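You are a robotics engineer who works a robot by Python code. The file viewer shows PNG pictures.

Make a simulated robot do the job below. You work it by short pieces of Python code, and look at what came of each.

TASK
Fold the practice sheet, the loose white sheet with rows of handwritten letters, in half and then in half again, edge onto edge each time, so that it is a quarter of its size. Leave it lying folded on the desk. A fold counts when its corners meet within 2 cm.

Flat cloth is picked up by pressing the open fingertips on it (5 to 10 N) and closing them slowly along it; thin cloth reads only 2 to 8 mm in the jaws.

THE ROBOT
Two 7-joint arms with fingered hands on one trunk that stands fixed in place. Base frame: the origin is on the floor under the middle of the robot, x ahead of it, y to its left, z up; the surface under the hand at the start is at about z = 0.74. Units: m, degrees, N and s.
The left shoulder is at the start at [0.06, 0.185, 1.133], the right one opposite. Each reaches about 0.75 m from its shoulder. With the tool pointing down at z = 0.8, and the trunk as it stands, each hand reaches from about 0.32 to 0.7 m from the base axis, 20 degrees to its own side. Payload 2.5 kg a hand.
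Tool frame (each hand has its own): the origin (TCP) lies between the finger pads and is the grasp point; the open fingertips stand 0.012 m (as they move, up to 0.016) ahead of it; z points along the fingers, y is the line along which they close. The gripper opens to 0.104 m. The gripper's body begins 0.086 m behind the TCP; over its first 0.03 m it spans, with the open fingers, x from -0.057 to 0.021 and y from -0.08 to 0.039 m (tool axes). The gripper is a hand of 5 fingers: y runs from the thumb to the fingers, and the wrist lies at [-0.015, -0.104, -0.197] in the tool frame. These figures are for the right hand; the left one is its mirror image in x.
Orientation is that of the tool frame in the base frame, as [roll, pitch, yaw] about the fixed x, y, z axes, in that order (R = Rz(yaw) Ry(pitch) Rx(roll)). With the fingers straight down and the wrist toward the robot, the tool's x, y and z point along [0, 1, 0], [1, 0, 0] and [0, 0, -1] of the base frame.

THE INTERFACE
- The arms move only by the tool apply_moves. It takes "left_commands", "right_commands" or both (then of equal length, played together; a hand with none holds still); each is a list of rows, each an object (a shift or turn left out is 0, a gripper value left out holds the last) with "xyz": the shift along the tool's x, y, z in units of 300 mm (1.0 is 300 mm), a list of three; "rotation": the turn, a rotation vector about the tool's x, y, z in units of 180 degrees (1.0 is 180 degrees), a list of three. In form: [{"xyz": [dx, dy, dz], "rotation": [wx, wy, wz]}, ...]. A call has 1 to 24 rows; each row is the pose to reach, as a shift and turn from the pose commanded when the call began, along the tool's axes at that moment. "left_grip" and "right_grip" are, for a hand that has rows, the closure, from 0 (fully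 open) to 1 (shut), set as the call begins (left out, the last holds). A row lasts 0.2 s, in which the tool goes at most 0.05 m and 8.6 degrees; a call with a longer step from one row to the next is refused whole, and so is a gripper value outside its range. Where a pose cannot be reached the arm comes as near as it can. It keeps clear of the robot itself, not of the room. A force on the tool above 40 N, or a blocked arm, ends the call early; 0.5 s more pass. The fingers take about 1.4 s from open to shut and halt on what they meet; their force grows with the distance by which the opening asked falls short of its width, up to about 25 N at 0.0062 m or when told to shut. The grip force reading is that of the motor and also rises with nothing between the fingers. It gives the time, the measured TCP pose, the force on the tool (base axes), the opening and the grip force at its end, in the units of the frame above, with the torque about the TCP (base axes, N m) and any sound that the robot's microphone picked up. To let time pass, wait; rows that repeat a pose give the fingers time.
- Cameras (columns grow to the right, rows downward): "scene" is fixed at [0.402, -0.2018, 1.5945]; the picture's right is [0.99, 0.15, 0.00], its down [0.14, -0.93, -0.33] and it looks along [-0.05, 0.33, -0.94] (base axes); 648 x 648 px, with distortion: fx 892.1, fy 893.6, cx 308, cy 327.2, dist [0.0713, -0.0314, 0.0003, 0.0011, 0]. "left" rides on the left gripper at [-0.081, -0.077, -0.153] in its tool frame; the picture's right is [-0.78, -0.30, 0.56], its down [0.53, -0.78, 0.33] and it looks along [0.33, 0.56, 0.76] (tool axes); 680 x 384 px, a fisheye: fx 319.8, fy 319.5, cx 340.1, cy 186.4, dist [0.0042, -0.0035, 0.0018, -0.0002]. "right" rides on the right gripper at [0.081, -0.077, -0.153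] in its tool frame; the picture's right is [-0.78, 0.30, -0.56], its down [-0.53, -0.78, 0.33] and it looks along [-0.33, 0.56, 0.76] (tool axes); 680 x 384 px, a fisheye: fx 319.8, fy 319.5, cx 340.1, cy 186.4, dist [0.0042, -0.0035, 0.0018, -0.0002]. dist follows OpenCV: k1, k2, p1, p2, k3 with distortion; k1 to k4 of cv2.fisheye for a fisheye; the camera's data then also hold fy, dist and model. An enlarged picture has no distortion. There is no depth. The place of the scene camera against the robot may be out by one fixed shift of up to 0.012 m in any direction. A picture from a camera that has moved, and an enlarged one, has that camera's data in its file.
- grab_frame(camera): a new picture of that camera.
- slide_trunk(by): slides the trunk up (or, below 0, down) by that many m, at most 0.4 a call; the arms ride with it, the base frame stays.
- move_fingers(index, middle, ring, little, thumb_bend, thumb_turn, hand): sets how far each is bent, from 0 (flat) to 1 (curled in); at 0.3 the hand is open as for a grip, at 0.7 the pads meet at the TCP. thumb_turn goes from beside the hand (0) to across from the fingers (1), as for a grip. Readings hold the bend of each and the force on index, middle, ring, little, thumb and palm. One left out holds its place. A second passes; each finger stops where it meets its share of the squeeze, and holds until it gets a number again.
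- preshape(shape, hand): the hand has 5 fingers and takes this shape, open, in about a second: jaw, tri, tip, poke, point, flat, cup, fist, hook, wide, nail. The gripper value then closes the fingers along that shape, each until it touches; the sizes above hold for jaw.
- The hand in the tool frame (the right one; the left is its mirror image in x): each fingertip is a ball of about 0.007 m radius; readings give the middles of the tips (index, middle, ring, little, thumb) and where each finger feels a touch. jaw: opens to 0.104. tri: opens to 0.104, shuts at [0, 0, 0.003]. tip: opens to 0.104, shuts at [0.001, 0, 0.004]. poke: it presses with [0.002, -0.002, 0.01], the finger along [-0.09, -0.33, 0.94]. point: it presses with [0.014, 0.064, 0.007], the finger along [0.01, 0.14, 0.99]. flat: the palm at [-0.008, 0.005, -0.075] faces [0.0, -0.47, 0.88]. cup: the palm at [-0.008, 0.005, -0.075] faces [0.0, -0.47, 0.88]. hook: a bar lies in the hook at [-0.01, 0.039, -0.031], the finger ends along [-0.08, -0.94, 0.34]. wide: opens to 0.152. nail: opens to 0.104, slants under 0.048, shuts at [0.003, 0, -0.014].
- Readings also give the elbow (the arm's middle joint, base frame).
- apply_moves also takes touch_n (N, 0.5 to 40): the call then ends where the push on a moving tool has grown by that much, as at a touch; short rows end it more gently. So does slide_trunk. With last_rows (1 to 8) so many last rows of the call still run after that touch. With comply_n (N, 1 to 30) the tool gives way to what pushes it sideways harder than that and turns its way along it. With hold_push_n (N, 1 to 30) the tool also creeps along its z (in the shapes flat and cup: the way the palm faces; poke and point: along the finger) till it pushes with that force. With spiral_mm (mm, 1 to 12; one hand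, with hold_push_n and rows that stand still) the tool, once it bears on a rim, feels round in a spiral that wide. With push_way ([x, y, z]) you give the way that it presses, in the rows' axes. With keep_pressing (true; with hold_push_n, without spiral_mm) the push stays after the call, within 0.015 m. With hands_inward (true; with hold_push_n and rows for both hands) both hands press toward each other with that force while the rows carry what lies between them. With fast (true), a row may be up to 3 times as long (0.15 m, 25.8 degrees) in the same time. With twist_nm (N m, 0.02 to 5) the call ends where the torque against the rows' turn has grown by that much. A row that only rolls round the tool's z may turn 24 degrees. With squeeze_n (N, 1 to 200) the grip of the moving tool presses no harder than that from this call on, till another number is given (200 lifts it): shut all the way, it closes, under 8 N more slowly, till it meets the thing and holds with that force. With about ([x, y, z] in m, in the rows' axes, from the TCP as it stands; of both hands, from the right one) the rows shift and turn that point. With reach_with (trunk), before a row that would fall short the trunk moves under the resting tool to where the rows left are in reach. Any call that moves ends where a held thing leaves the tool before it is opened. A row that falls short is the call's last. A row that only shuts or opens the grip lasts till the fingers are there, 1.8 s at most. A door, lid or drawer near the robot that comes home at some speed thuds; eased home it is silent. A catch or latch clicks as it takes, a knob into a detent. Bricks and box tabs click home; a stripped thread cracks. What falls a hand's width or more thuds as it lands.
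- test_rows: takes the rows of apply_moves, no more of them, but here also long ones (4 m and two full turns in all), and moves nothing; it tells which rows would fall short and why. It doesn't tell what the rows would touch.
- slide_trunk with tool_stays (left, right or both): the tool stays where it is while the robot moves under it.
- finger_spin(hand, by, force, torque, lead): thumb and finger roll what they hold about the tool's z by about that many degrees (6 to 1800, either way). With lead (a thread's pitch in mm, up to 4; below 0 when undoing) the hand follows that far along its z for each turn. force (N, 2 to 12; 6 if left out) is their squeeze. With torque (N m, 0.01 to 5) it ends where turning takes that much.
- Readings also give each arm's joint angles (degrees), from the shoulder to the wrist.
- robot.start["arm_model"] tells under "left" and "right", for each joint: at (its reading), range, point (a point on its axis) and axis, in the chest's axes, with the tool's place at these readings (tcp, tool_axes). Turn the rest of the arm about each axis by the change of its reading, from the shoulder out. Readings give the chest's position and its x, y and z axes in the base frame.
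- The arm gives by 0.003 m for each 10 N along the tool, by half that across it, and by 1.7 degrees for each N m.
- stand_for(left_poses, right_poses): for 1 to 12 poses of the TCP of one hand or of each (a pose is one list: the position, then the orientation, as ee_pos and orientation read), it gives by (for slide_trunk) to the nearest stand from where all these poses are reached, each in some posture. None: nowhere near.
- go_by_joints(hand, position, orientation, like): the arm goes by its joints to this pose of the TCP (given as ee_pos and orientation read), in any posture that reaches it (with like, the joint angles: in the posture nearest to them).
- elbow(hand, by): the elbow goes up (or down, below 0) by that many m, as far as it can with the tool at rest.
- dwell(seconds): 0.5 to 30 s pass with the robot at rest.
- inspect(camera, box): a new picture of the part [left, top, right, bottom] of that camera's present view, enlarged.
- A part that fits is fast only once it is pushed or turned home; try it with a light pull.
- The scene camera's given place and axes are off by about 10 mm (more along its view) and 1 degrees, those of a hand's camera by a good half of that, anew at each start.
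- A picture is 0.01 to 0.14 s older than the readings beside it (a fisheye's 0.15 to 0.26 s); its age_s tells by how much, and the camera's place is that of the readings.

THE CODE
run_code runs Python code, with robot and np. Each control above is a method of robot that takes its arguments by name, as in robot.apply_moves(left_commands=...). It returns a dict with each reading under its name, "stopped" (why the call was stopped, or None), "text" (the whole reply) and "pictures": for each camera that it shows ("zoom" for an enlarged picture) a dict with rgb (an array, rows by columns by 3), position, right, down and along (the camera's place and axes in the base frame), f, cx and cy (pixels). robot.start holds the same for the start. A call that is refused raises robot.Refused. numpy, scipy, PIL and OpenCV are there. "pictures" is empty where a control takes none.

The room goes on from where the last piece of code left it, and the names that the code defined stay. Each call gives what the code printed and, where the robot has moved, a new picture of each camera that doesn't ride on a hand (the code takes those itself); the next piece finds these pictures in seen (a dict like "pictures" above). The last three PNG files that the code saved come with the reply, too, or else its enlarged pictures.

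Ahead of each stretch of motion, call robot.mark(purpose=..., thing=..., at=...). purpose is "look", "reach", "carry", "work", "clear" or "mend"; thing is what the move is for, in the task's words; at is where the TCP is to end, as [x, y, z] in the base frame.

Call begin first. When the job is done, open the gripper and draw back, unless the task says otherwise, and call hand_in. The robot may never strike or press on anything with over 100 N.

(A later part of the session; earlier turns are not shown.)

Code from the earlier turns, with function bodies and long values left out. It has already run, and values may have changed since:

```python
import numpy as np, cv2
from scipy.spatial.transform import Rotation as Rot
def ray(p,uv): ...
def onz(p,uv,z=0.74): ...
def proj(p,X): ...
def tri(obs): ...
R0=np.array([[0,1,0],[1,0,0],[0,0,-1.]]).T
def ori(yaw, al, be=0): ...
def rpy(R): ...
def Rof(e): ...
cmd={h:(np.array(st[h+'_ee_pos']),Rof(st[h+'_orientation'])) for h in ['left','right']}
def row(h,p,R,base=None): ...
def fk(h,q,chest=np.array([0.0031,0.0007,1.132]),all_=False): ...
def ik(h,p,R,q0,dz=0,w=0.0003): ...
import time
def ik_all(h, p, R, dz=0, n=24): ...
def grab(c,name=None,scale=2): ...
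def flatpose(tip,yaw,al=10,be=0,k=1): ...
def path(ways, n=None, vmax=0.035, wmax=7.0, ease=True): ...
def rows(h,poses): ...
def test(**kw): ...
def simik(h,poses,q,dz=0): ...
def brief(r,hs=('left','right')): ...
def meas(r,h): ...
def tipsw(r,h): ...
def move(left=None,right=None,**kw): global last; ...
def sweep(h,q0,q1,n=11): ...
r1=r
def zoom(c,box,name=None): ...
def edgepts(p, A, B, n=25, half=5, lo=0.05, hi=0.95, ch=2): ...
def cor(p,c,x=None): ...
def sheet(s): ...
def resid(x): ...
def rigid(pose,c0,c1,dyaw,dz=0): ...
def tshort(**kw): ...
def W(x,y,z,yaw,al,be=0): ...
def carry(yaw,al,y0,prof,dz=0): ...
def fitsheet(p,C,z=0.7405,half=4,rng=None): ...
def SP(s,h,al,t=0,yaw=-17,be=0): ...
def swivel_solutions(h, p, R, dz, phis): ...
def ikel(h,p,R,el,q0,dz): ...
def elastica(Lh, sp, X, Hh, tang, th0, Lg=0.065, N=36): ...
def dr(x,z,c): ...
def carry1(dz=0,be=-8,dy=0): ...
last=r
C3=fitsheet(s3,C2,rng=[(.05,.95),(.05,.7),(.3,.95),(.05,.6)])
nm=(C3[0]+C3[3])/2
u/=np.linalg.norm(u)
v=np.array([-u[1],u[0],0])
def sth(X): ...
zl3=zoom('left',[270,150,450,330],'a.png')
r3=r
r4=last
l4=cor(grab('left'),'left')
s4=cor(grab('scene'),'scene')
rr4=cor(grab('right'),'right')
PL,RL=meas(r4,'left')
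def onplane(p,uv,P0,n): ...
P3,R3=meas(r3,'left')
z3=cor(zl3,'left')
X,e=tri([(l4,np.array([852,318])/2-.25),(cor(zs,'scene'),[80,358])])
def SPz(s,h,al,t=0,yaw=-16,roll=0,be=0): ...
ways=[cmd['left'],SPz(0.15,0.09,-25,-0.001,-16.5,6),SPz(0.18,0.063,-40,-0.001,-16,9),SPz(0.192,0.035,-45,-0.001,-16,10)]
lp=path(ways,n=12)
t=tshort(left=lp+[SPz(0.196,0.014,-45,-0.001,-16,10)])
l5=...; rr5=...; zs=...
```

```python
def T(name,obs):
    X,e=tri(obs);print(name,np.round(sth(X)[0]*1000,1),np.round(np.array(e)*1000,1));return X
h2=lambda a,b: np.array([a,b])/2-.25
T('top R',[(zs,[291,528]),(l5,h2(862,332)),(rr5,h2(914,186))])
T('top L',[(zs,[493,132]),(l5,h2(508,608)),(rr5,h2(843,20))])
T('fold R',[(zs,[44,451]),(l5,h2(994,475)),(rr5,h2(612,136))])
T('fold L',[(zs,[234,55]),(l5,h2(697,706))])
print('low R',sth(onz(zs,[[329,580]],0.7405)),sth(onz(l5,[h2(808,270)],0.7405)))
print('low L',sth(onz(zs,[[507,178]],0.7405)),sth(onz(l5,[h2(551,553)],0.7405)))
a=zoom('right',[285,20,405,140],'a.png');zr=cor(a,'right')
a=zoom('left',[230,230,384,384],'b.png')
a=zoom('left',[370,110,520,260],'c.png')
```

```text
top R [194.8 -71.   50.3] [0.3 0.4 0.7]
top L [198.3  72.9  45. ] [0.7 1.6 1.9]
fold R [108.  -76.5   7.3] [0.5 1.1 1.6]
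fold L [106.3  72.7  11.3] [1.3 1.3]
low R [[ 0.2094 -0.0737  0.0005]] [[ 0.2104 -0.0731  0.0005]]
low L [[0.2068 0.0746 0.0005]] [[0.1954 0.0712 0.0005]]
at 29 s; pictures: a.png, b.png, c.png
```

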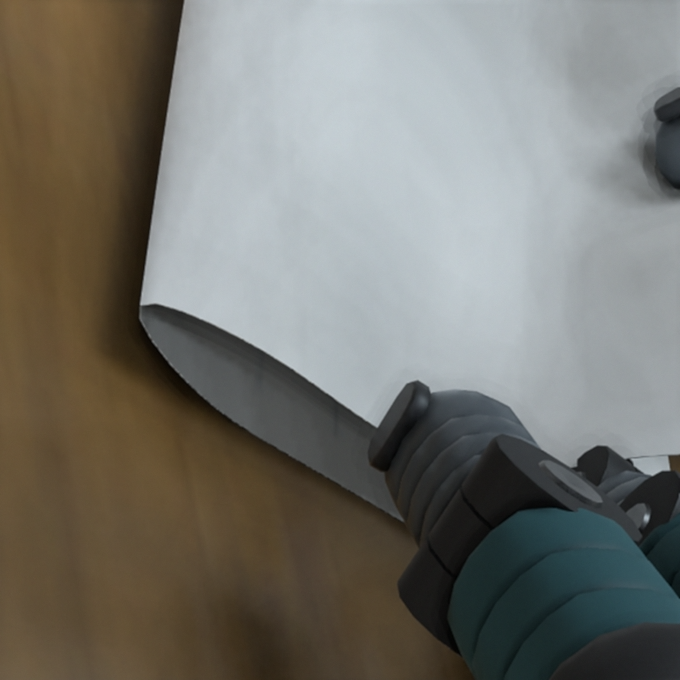

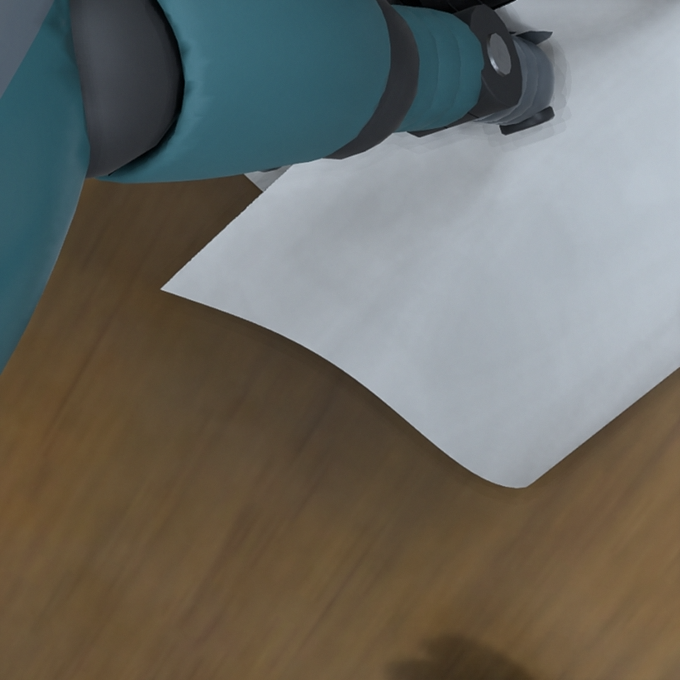

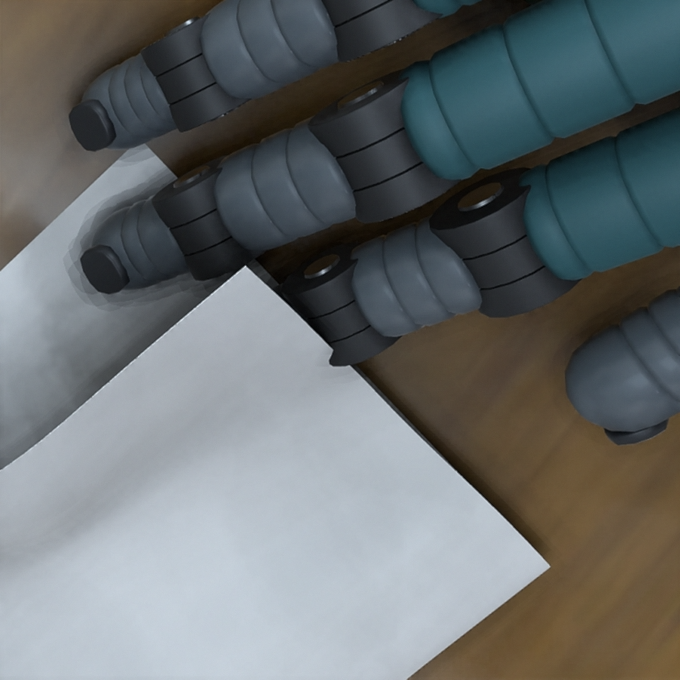

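```python
a_=SPz(0.196,0.019,-45,0.0,-16,10);b_=SPz(0.196,0.010,-45,0.0,-16,10)
lp=path([cmd['left'],a_],n=4,ease=False)+path([a_,b_],n=9,ease=False)
robot.mark(purpose='work',thing='practice sheet',at=list(map(float,SP(0.196,0.015,-45)[0])))
r=move(left=lp,touch_n=3);print(sth(tipsw(r,'left')));print(sth(tipsw(r,'right')));print(sth(meas(r,'left')[0]))
time.sleep(0.3)
l5=cor(grab('left','l.png'),'left');rr5=cor(grab('right','r.png'),'right');zs=cor(zoom('scene',[220,320,440,540],'a.png'),'scene')
```

```text
t 30.6 stopped stopped in row 7 (left hand): the force on the tool changed by as much as was asked; the commanded pose now lies on the row's line, as far along as the tool got
left [0.3953, -0.0091, 0.758] [-135.7, 7.0, 66.9] F [-0.4, 0.7, 0.5] T [-0.02, -0.01, -0.01] w 0.0002 g 9.9 ff [0.0, 0.3, 0.0, 0.0, 0.0, 0.0] q [48.5, -2.1, -57.9, 46.9, 47.8, -86.3, 16.0]
right [0.3191, -0.1534, 0.7155] [171.8, -0.4, 151.1] F [-0.7, 0.3, 1.9] T [0.18, -0.13, 0.04] w 0.0 g 0.1 ff [0.0, 0.0, 0.0, 0.1, 0.0, 0.0] q [20.5, 60.0, -70.8, 98.2, -87.5, 14.8, 125.1]
["left joints allow a turn about the tool's z of: [30.0, -40.0]", 'chest position: [0.0048, -0.0007, 1.1941]', "stopped in row 7 (left hand): the force on the tool changed by as much as was asked; the commanded pose now lies on the row's line, as far along as the tool got"]
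[[ 0.1948 -0.0078  0.0123]
 [ 0.195   0.0108  0.0089]
 [ 0.1995  0.0289  0.0148]
 [ 0.2112  0.0417  0.0197]
 [ 0.1886  0.002   0.0191]]
[[ 0.173  -0.0663  0.014 ]
 [ 0.1972 -0.0618  0.0079]
 [ 0.2151 -0.075   0.0129]
 [ 0.2325 -0.1027  0.0216]
 [ 0.1362 -0.102   0.0302]]
[[0.1961 0.0013 0.018 ]]
at 31 s; pictures: scene, l.png, r.png, a.png
```

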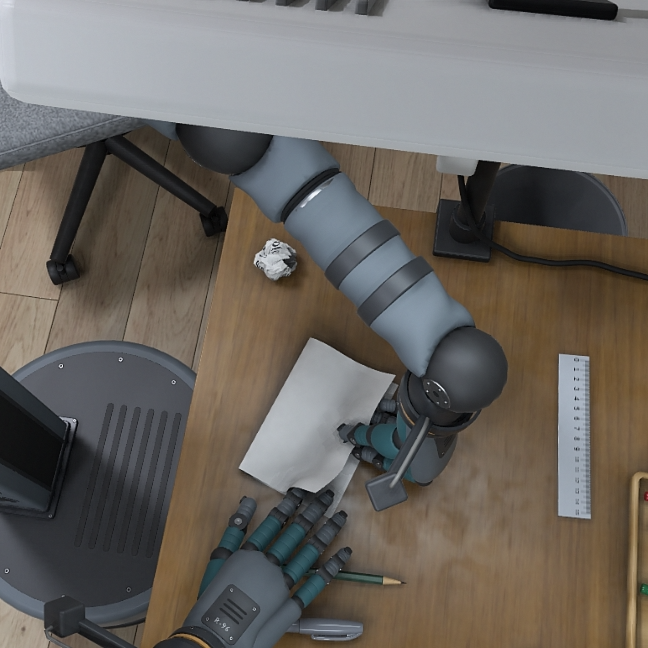

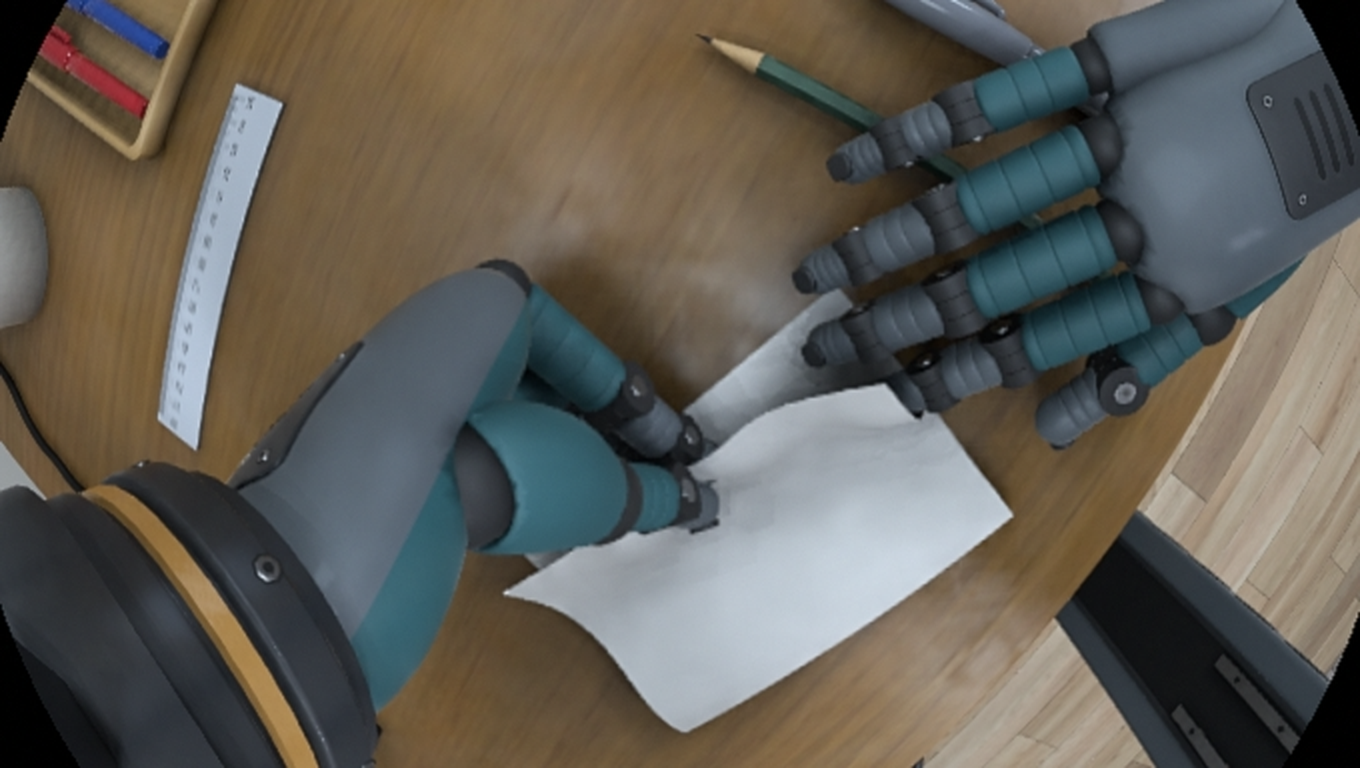

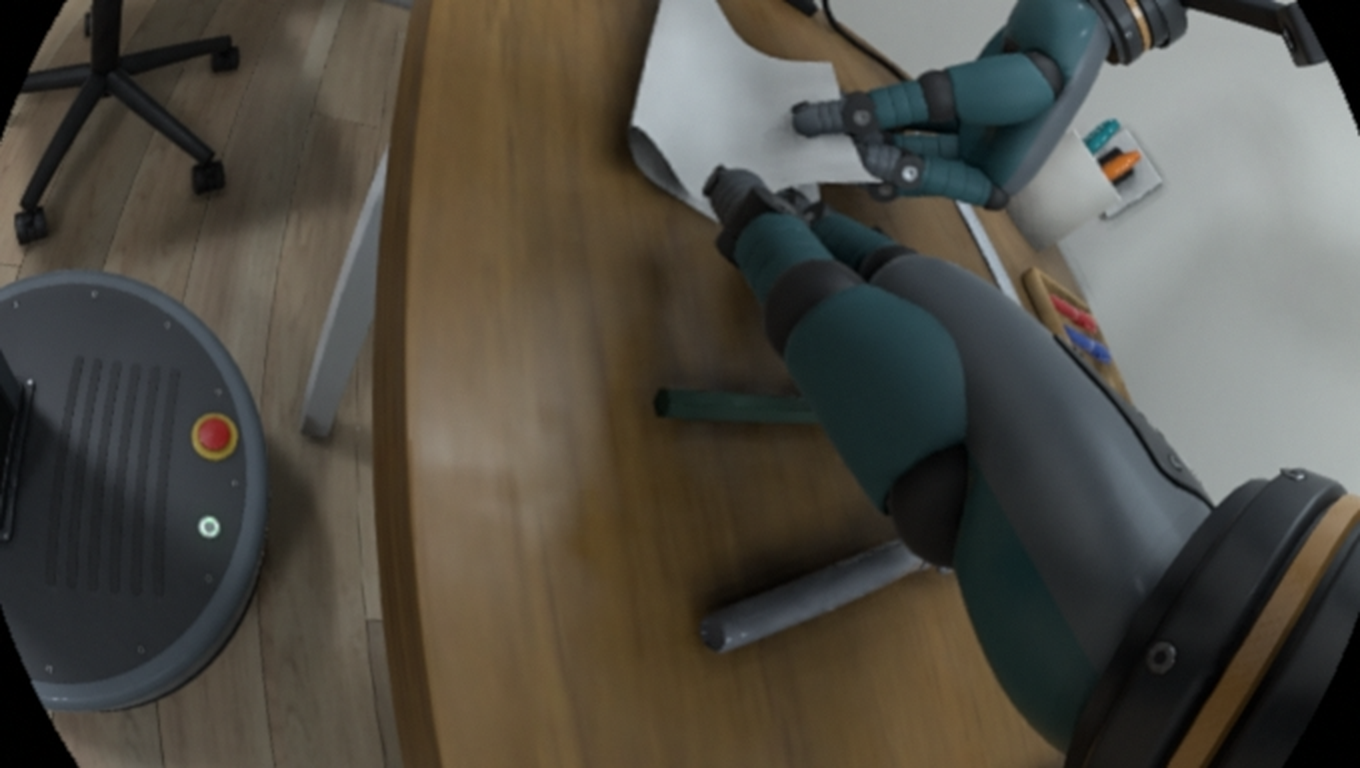

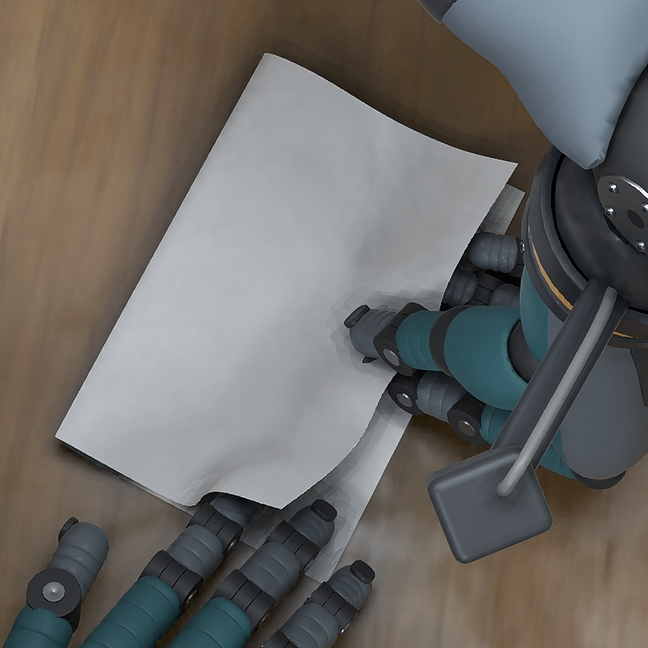

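```python
TF=np.array(r1['right_fingertips'])
def FP(s,t,h,yaw,al,be=0): return flatpose(np.array([nm[0],nm[1],0.74])+u*s+v*t+[0,0,h],yaw,al,be)
cur=cmd['right'];print(sth(cur[0]+cur[1]@TF[1]))
ways=[cur,FP(0.194,-0.072,0.0115,61,8),FP(0.187,-0.092,0.016,62,9),FP(0.15,-0.085,0.036,67,13),FP(0.118,-0.03,0.042,72,17),FP(0.111,0.012,0.034,73,18)]
rp=[cur,cur]+path(ways[:3],n=4,ease=False)+path(ways[2:],n=8)
pin=(cmd['left'][0]+[0,0,-0.003],cmd['left'][1])
lp=path([cmd['left'],pin],n=2,ease=False)+[pin]*12
t=tshort(left=lp,right=rp);print(t)
print(tshort(right=rp+[FP(0.111,0.012,0.003,73,18),FP(0.111,0.06,0.003,73,18),FP(0.111,-0.06,0.003,73,18)]))
if t.startswith('every'):
    robot.mark(purpose='reach',thing='fold of the practice sheet',at=list(map(float,FP(0.111,0.012,0.008,73,18)[0])))
    r=move(left=lp,right=rp);print(sth(tipsw(r,'left')));print(sth(tipsw(r,'right')))
    time.sleep(0.3)
    l5=cor(grab('left','l.png'),'left');rr5=cor(grab('right','r.png'),'right');zs=cor(zoom('scene',[220,320,440,540],'a.png'),'scene')
```

```text
[[ 0.195  -0.0618  0.0029]]
every row is in reach
every row is in reach
t 34.3 stopped None
left [0.3967, -0.0096, 0.7571] [-136.1, 7.0, 66.8] F [-0.2, -0.8, 7.4] T [0.0, -0.11, -0.01] w 0.0002 g 9.9 ff [0.1, 5.8, 0.0, 0.0, 0.0, 0.1] q [49.6, -1.6, -61.1, 46.4, 50.7, -84.8, 16.8]
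right [0.2804, -0.0608, 0.7259] [161.6, -0.1, 162.8] F [-0.5, 0.1, -0.9] T [-0.01, 0.0, 0.02] w 0.0 g 0.0 ff [0.0, 0.1, 0.0, 0.0, 0.1, 0.0] q [15.2, 52.1, -69.3, 100.9, -75.7, 15.5, 102.6]
["left joints allow a turn about the tool's z of: [30.0, -40.0]", "right joints allow a turn about the tool's z of: [0.0, -250.0]", 'chest position: [0.0042, -0.0005, 1.1944]']
[[ 0.1963 -0.0079  0.0114]
 [ 0.1965  0.0107  0.008 ]
 [ 0.201   0.0289  0.0139]
 [ 0.2127  0.0416  0.0189]
 [ 0.1893  0.0027  0.0187]]
[[ 0.0903  0.0029  0.0401]
 [ 0.113   0.0127  0.0386]
 [ 0.1333  0.0031  0.0392]
 [ 0.1558 -0.0217  0.0438]
 [ 0.0613 -0.0417  0.0483]]
at 34 s; pictures: scene, l.png, r.png, a.png
```

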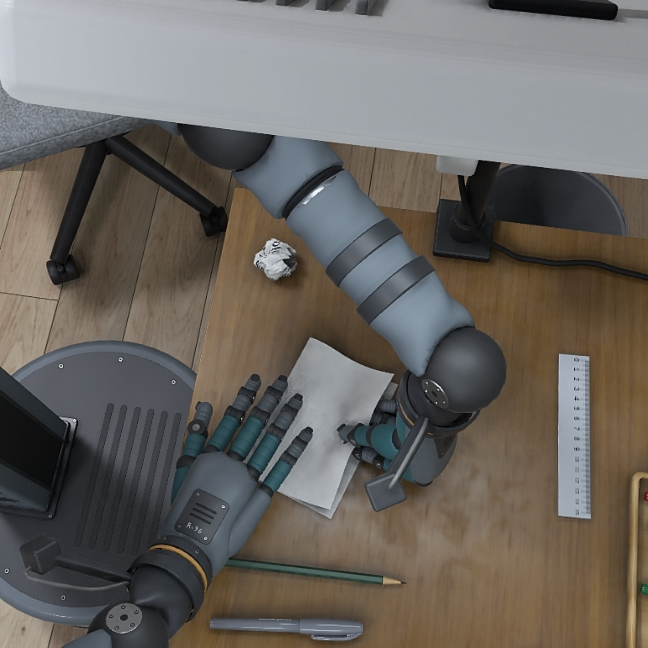

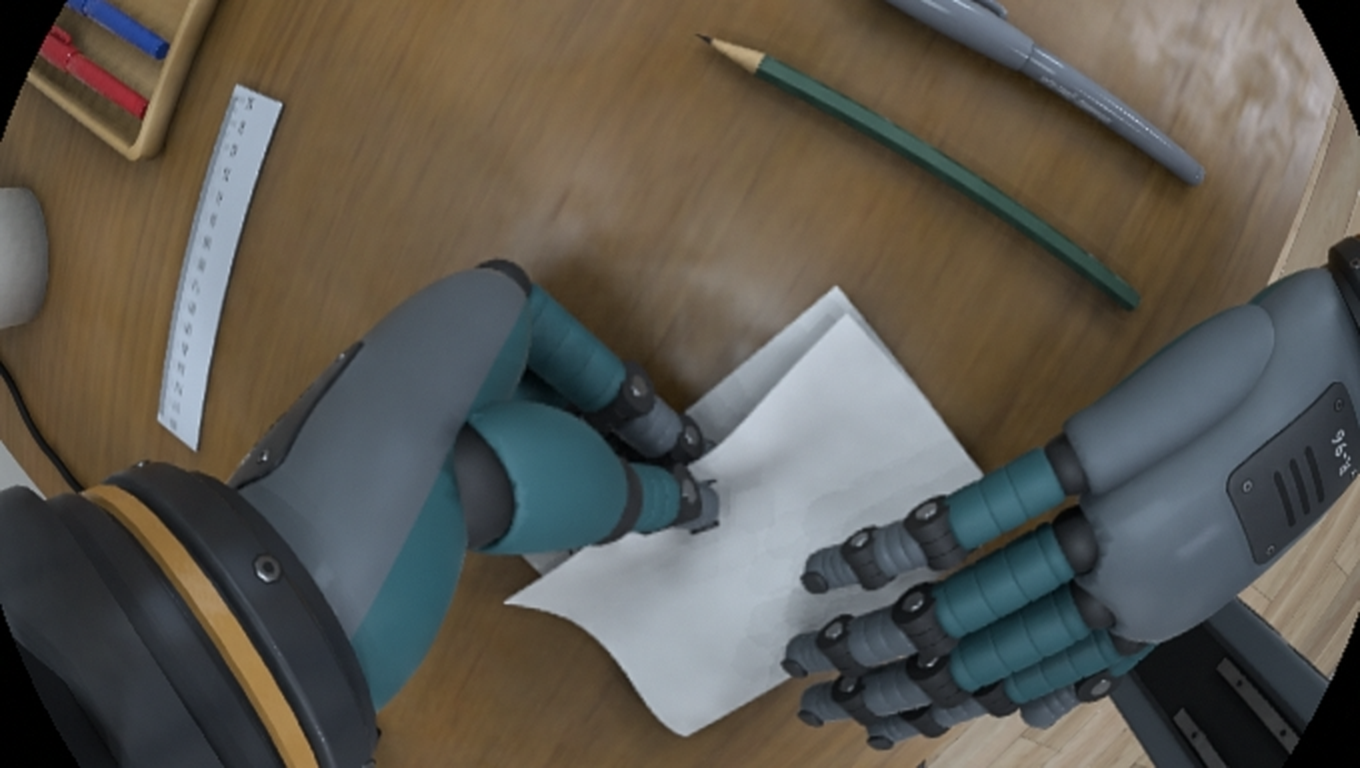

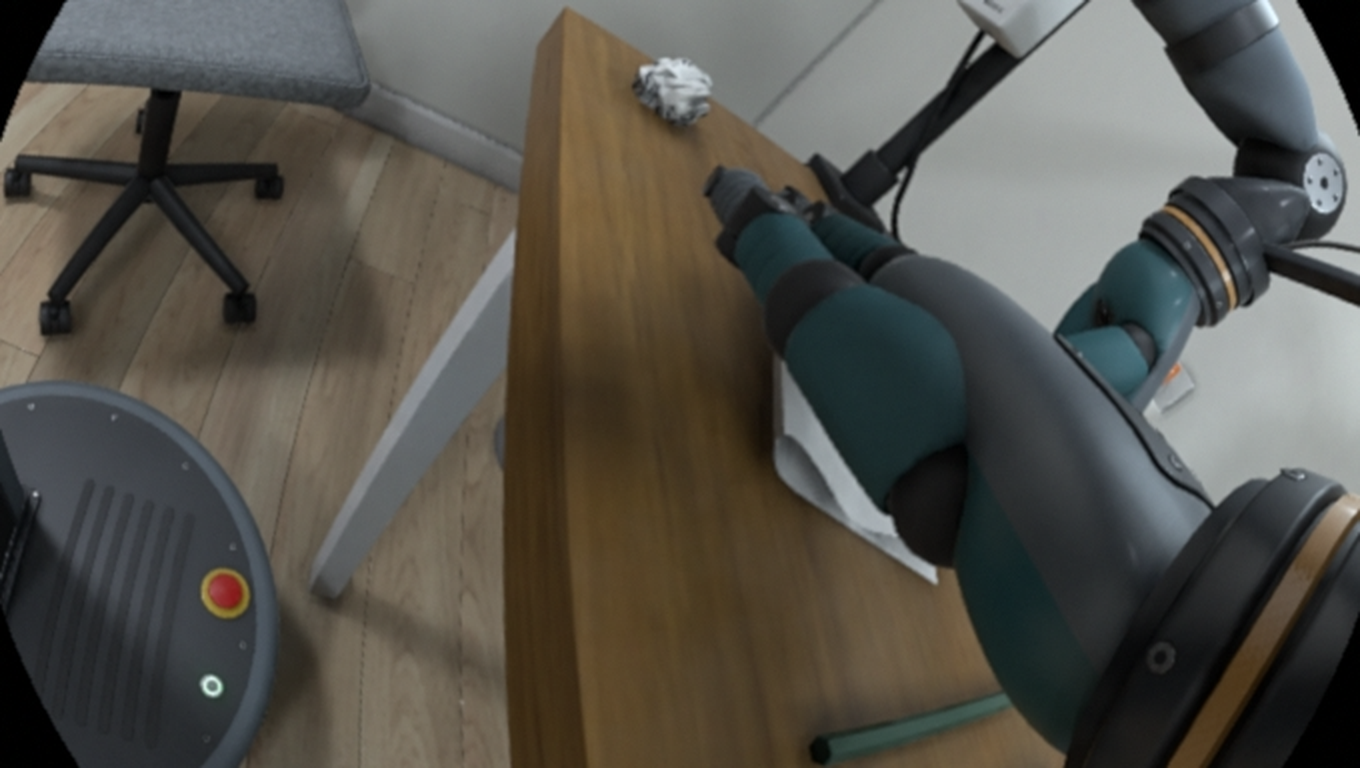

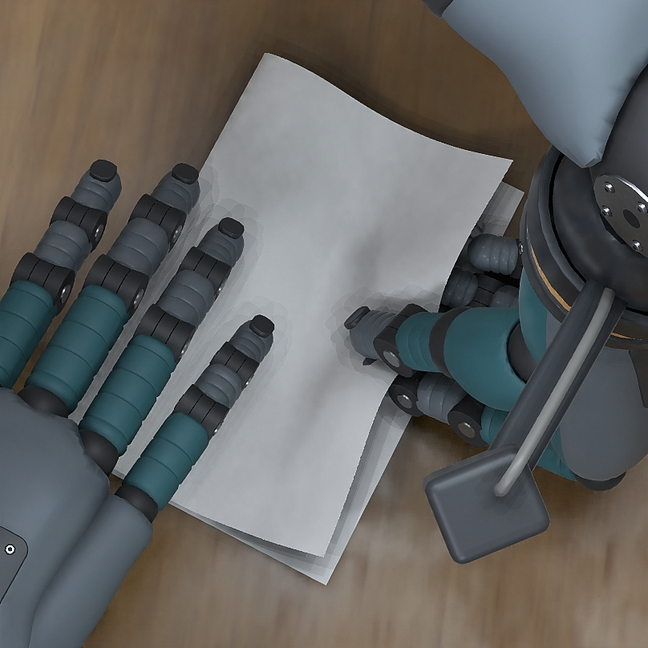

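```python
print([l for l in last['text'].split('\n') if 'touch' in l or 'feel' in l])
T('top R',[(zs,[323,557]),(l5,h2(848,313))])
T('top L',[(zs,[513,160]),(l5,h2(504,602))])
T('low R',[(zs,[327,585]),(l5,h2(836,286)),(rr5,h2(937,584))])
T('fold L',[(zs,[266,53]),(l5,h2(684,736))])
print('low R',sth(onz(zs,[[327,585]],0.7405)),'low L',sth(onz(zs,[[523,193]],0.7405)))
print('fold R', sth(onplane(rr5,np.array([h2(775,437),h2(775,462),h2(800,494)]),nm-0.074*v,v)))
```

```text
['left_touch: [-, [0.0115, 0.0214, -0.0003], -, -, -]']
top R [206.4 -72.2  31.7] [0.2 0.2]
top L [206.8  73.6  24.3] [0.6 0.6]
low R [208.4 -75.1  -1.3] [1.  1.  1.2]
fold L [115.3  76.3  13. ] [0.1 0.1]
low R [[ 0.2095 -0.0754  0.0005]] low L [[0.2138 0.0721 0.0005]]
fold R [[ 0.1075 -0.074   0.0129]
 [ 0.1146 -0.074   0.0057]
 [ 0.1302 -0.074   0.0007]]
at 34 s; pictures: none, as the robot has not moved
```

```python
TF2=np.array(last['right_fingertips']);print(TF2,TF)
TF=TF2
a_=FP(0.1125,0.012,0.014,73,18);b_=FP(0.1125,0.012,-0.004,73,18)
rp=path([cmd['right'],a_],n=4,ease=False)+path([a_,b_],n=8,ease=False)
robot.mark(purpose='work',thing='fold of the practice sheet',at=list(map(float,FP(0.1125,0.012,0.004,73,18)[0])))
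r=move(right=rp,touch_n=8);print(sth(tipsw(r,'left')));print(sth(tipsw(r,'right')));print([l for l in last['text'].split('\n') if 'touch' in l])
time.sleep(0.3)
l5=cor(grab('left','l.png'),'left');rr5=cor(grab('right','r.png'),'right');zs=cor(zoom('scene',[220,320,440,540],'a.png'),'scene')
```

```text
[[ 0.0115  0.0967 -0.0249]
 [-0.0111  0.1058 -0.0204]
 [-0.0315  0.097  -0.024 ]
 [-0.0543  0.0752 -0.0361]
 [ 0.04    0.0567 -0.0468]] [[ 0.0125  0.0934 -0.0207]
 [-0.0101  0.1058 -0.0183]
 [-0.0315  0.097  -0.024 ]
 [-0.0543  0.0752 -0.0361]
 [ 0.042   0.0562 -0.0476]]
t 37.3 stopped None
left [0.3966, -0.0096, 0.7571] [-136.1, 7.0, 66.8] F [0.5, 0.1, 6.2] T [0.0, -0.13, -0.05] w 0.0002 g 9.6 ff [0.1, 5.6, 0.1, 0.0, 0.1, 0.0] q [49.6, -1.6, -61.1, 46.3, 50.7, -84.7, 16.6]
right [0.2823, -0.0574, 0.6896] [160.4, 0.1, 162.9] F [-1.1, -1.5, 5.5] T [0.55, -0.28, 0.0] w 0.0 g 0.1 ff [0.6, 0.2, 0.1, 0.0, 0.0, 0.0] q [8.1, 44.5, -60.6, 89.7, -66.0, 21.4, 85.1]
["right joints allow a turn about the tool's z of: [230.0, -240.0]", 'chest position: [0.0024, -0.0018, 1.1948]']
[[ 0.1962 -0.0076  0.0113]
 [ 0.1964  0.0107  0.008 ]
 [ 0.2009  0.0288  0.0139]
 [ 0.2126  0.0416  0.0189]
 [ 0.1892  0.0027  0.0187]]
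[[ 0.0914  0.0055  0.0062]
 [ 0.1131  0.018   0.0062]
 [ 0.1354  0.0079  0.0061]
 [ 0.1564 -0.019   0.0089]
 [ 0.0619 -0.0392  0.0126]]
['left_touch: [-, [0.0117, 0.0221, 0.0008], -, -, -]', 'right_touch: [[0.0112, 0.095, -0.0191], -, -, -, -]']
at 37 s; pictures: scene, l.png, r.png, a.png
```

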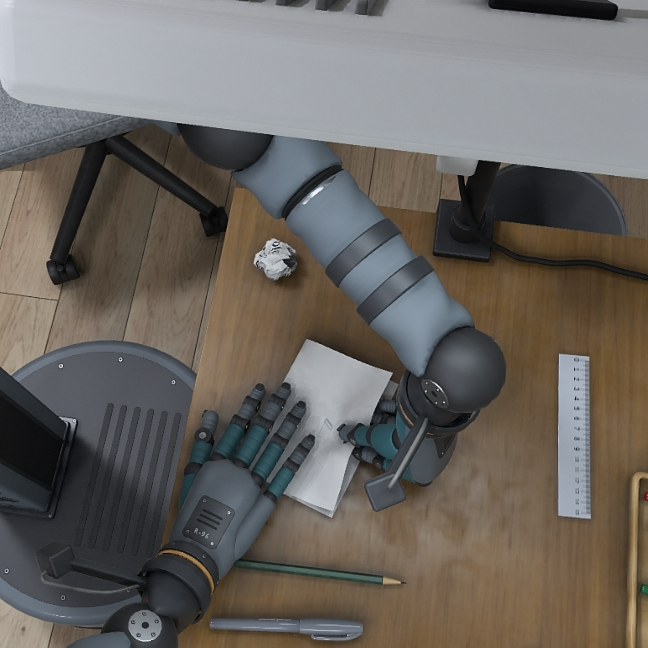

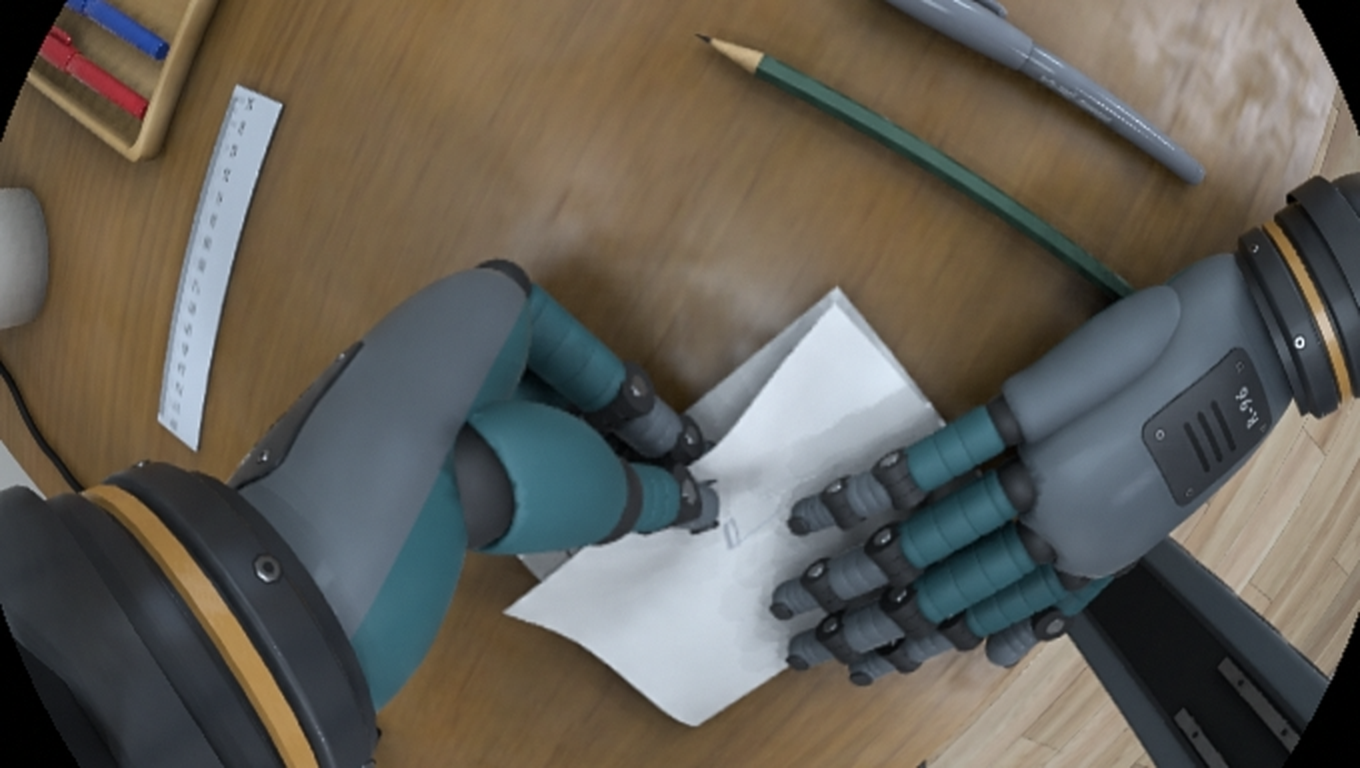

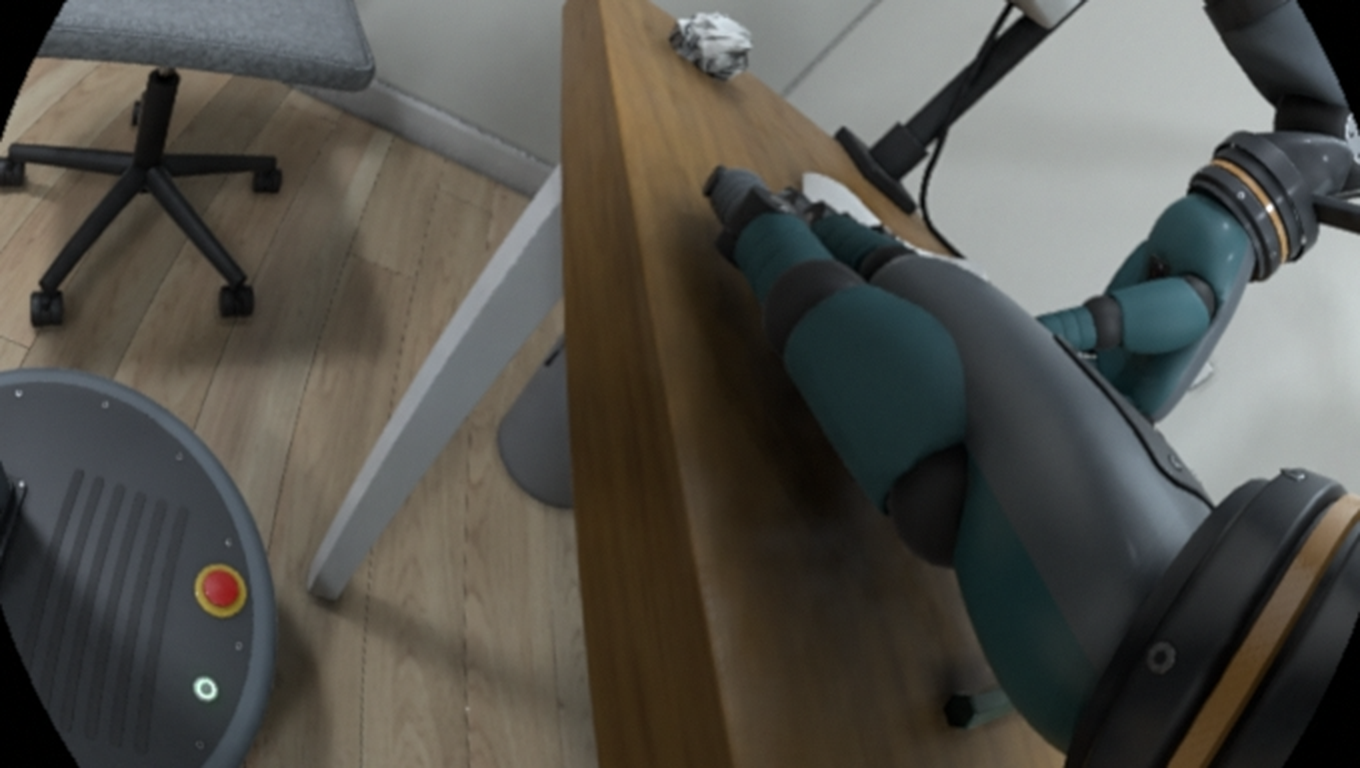

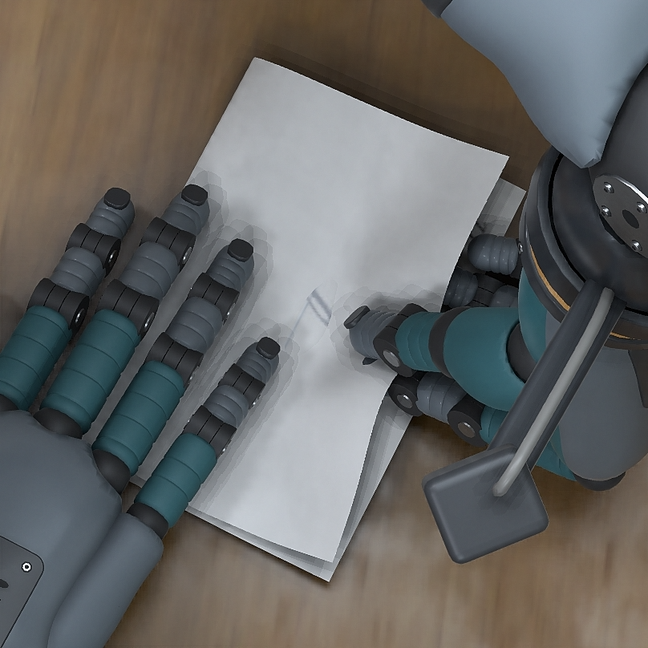

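```python
def dab(cur,s,t,yaw,al,depth=-0.004,up=0.022,nmove=4):
    tip=sth(cur[0]+cur[1]@TF[1])[0];e=Rot.from_matrix(cur[1]@R0.T).as_euler('ZYX',degrees=True);y0,a0=e[0],-e[1]
    w=[cur,FP(tip[0],tip[1]+0.12*(t-tip[1]),up*0.8,y0,a0),FP((tip[0]+s)/2,(tip[1]+t)/2,up,(y0+yaw)/2,(a0+al)/2),FP(s,t-0.08*(t-tip[1]),up*0.8,yaw,al)]
    out=path(w,n=nmove+1,ease=False)+[FP(s,t,0.008,yaw,al),FP(s,t,0.001,yaw,al),FP(s,t,depth,yaw,al),FP(s,t,depth,yaw,al)]
    return out
rp=dab(cmd['right'],0.114,0.057,73,18)
t=tshort(right=rp);print(t)
robot.mark(purpose='work',thing='fold of the practice sheet',at=list(map(float,rp[-1][0])))
r=move(right=rp);print(sth(tipsw(r,'right')))
time.sleep(0.3)
zs=cor(zoom('scene',[220,320,440,540],'b.png'),'scene')
rp=dab(cmd['right'],0.1115,-0.022,73,15,nmove=5);rp+=dab(rp[-1],0.1105,-0.060,73,12,depth=-0.003)
t=tshort(right=rp);print(t)
robot.mark(purpose='work',thing='fold of the practice sheet',at=list(map(float,rp[-1][0])))
r=move(right=rp);print(sth(tipsw(r,'right')))
time.sleep(0.3)
rr5=cor(grab('right','r.png'),'right');zs=cor(zoom('scene',[220,320,440,540],'a.png'),'scene');l5=cor(grab('left'),'left')
```

```text
every row is in reach
t 39.7 stopped None
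left [0.3966, -0.0094, 0.7567] [-136.0, 7.0, 66.7] F [-0.1, 0.6, 6.2] T [0.01, -0.12, -0.07] w 0.0002 g 9.7 ff [0.0, 5.5, 0.1, 0.1, 0.0, 0.0] q [49.6, -1.6, -61.1, 46.3, 50.7, -84.6, 16.5]
right [0.2961, -0.0192, 0.6891] [161.0, -0.1, 162.5] F [-0.4, -2.3, 9.2] T [0.94, -0.28, -0.16] w 0.0 g 0.1 ff [2.7, 0.2, 0.1, 0.0, 0.1, 0.0] q [16.3, 39.8, -70.3, 88.0, -74.6, 15.6, 98.0]
["right joints allow a turn about the tool's z of: [210.0, -250.0]", 'chest position: [0.0024, -0.002, 1.1947]']
[[0.0931 0.047  0.006 ]
 [0.1172 0.059  0.0079]
 [0.1386 0.0484 0.0083]
 [0.1599 0.0226 0.0077]
 [0.0647 0.0022 0.0119]]
every row is in reach
t 44.1 stopped None
left [0.3965, -0.0096, 0.7567] [-136.0, 7.0, 66.9] F [1.4, -0.8, 4.5] T [0.01, -0.08, -0.04] w 0.0002 g 10.0 ff [0.1, 3.9, 0.1, 0.0, 0.1, 0.1] q [49.6, -1.6, -61.0, 46.0, 50.7, -84.5, 16.4]
right [0.2576, -0.1339, 0.6987] [167.5, 0.2, 163.7] F [-2.6, -3.4, 12.3] T [1.23, -0.53, 0.11] w 0.0 g 0.0 ff [3.1, 6.3, 2.6, 0.0, 0.1, 0.0] q [9.3, 58.7, -65.5, 97.3, -63.7, 19.5, 86.6]
["right joints allow a turn about the tool's z of: [200.0, -240.0]", 'chest position: [0.0019, -0.0025, 1.1932]']
[[ 0.0874 -0.0675  0.0055]
 [ 0.1091 -0.0556  0.0044]
 [ 0.1321 -0.0669  0.0059]
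 [ 0.1541 -0.0916  0.0103]
 [ 0.0595 -0.1127  0.0165]]
at 44 s; pictures: scene, b.png, r.png, a.png
```

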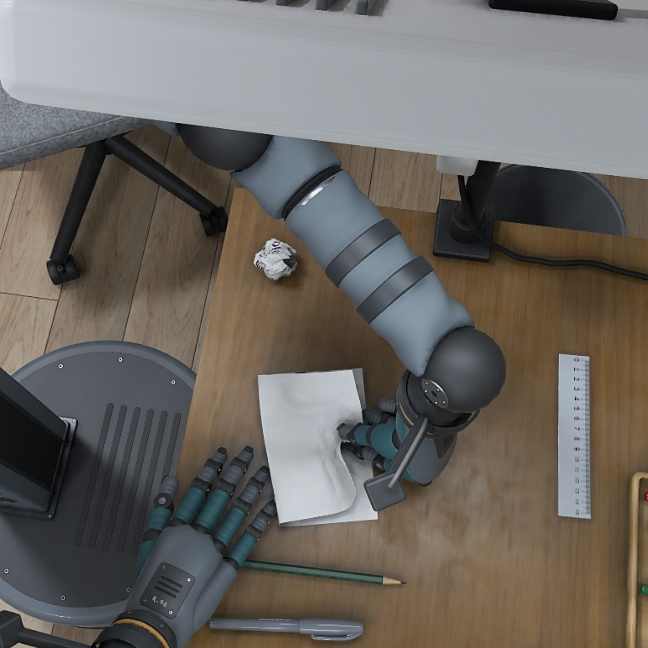

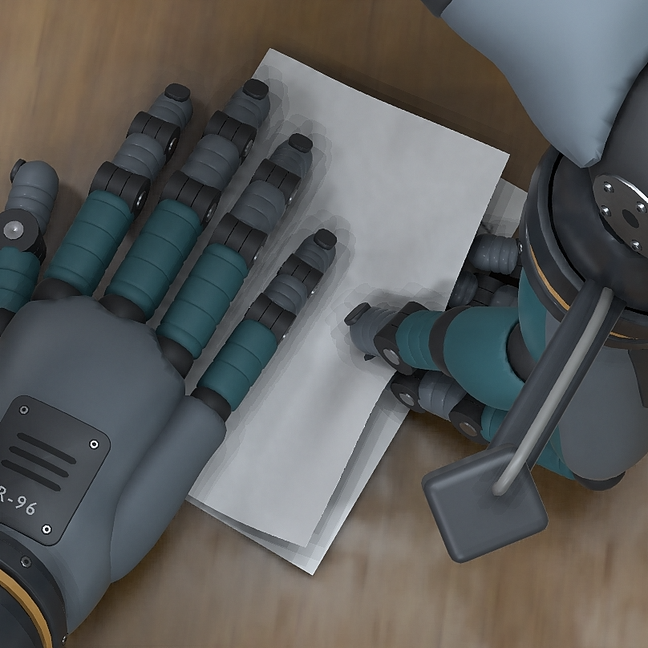

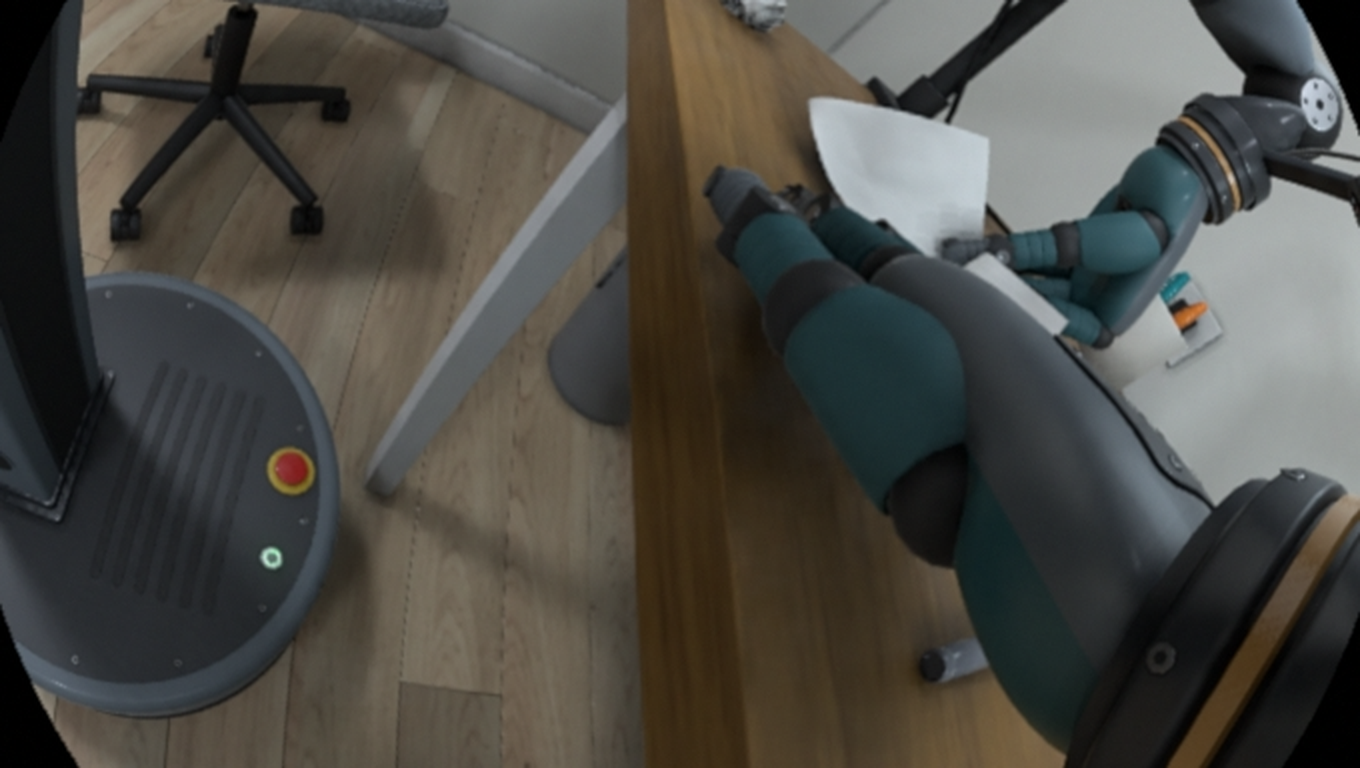

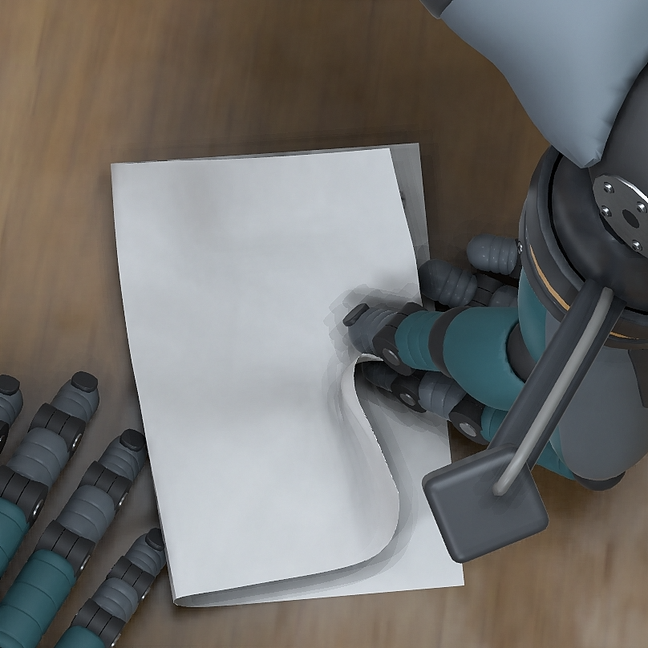

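```python
l5=cor(grab('left','l.png'),'left')
zl=cor(zoom('left',[290,130,480,320],'b.png'),'left')
zr=cor(zoom('right',[380,30,560,210],'c.png'),'right')
print(last['left_fingertips'],[l for l in last['text'].split('\n') if 'touch' in l])
```

```text
[[-0.0066, 0.0045, 0.004], [0.0108, 0.0031, 0.0063], [0.028, 0.0, -0.0003], [0.0413, 0.0027, -0.0121], [0.0003, -0.0072, 0.0047]] ['left_touch: [-, [0.012, 0.022, 0.0], -, -, -]', 'right_touch: [[0.0122, 0.0973, -0.021], [-0.0102, 0.1082, -0.0186], [-0.0328, 0.0978, -0.0208], -, -]']
at 44 s; pictures: l.png, b.png, c.png
```

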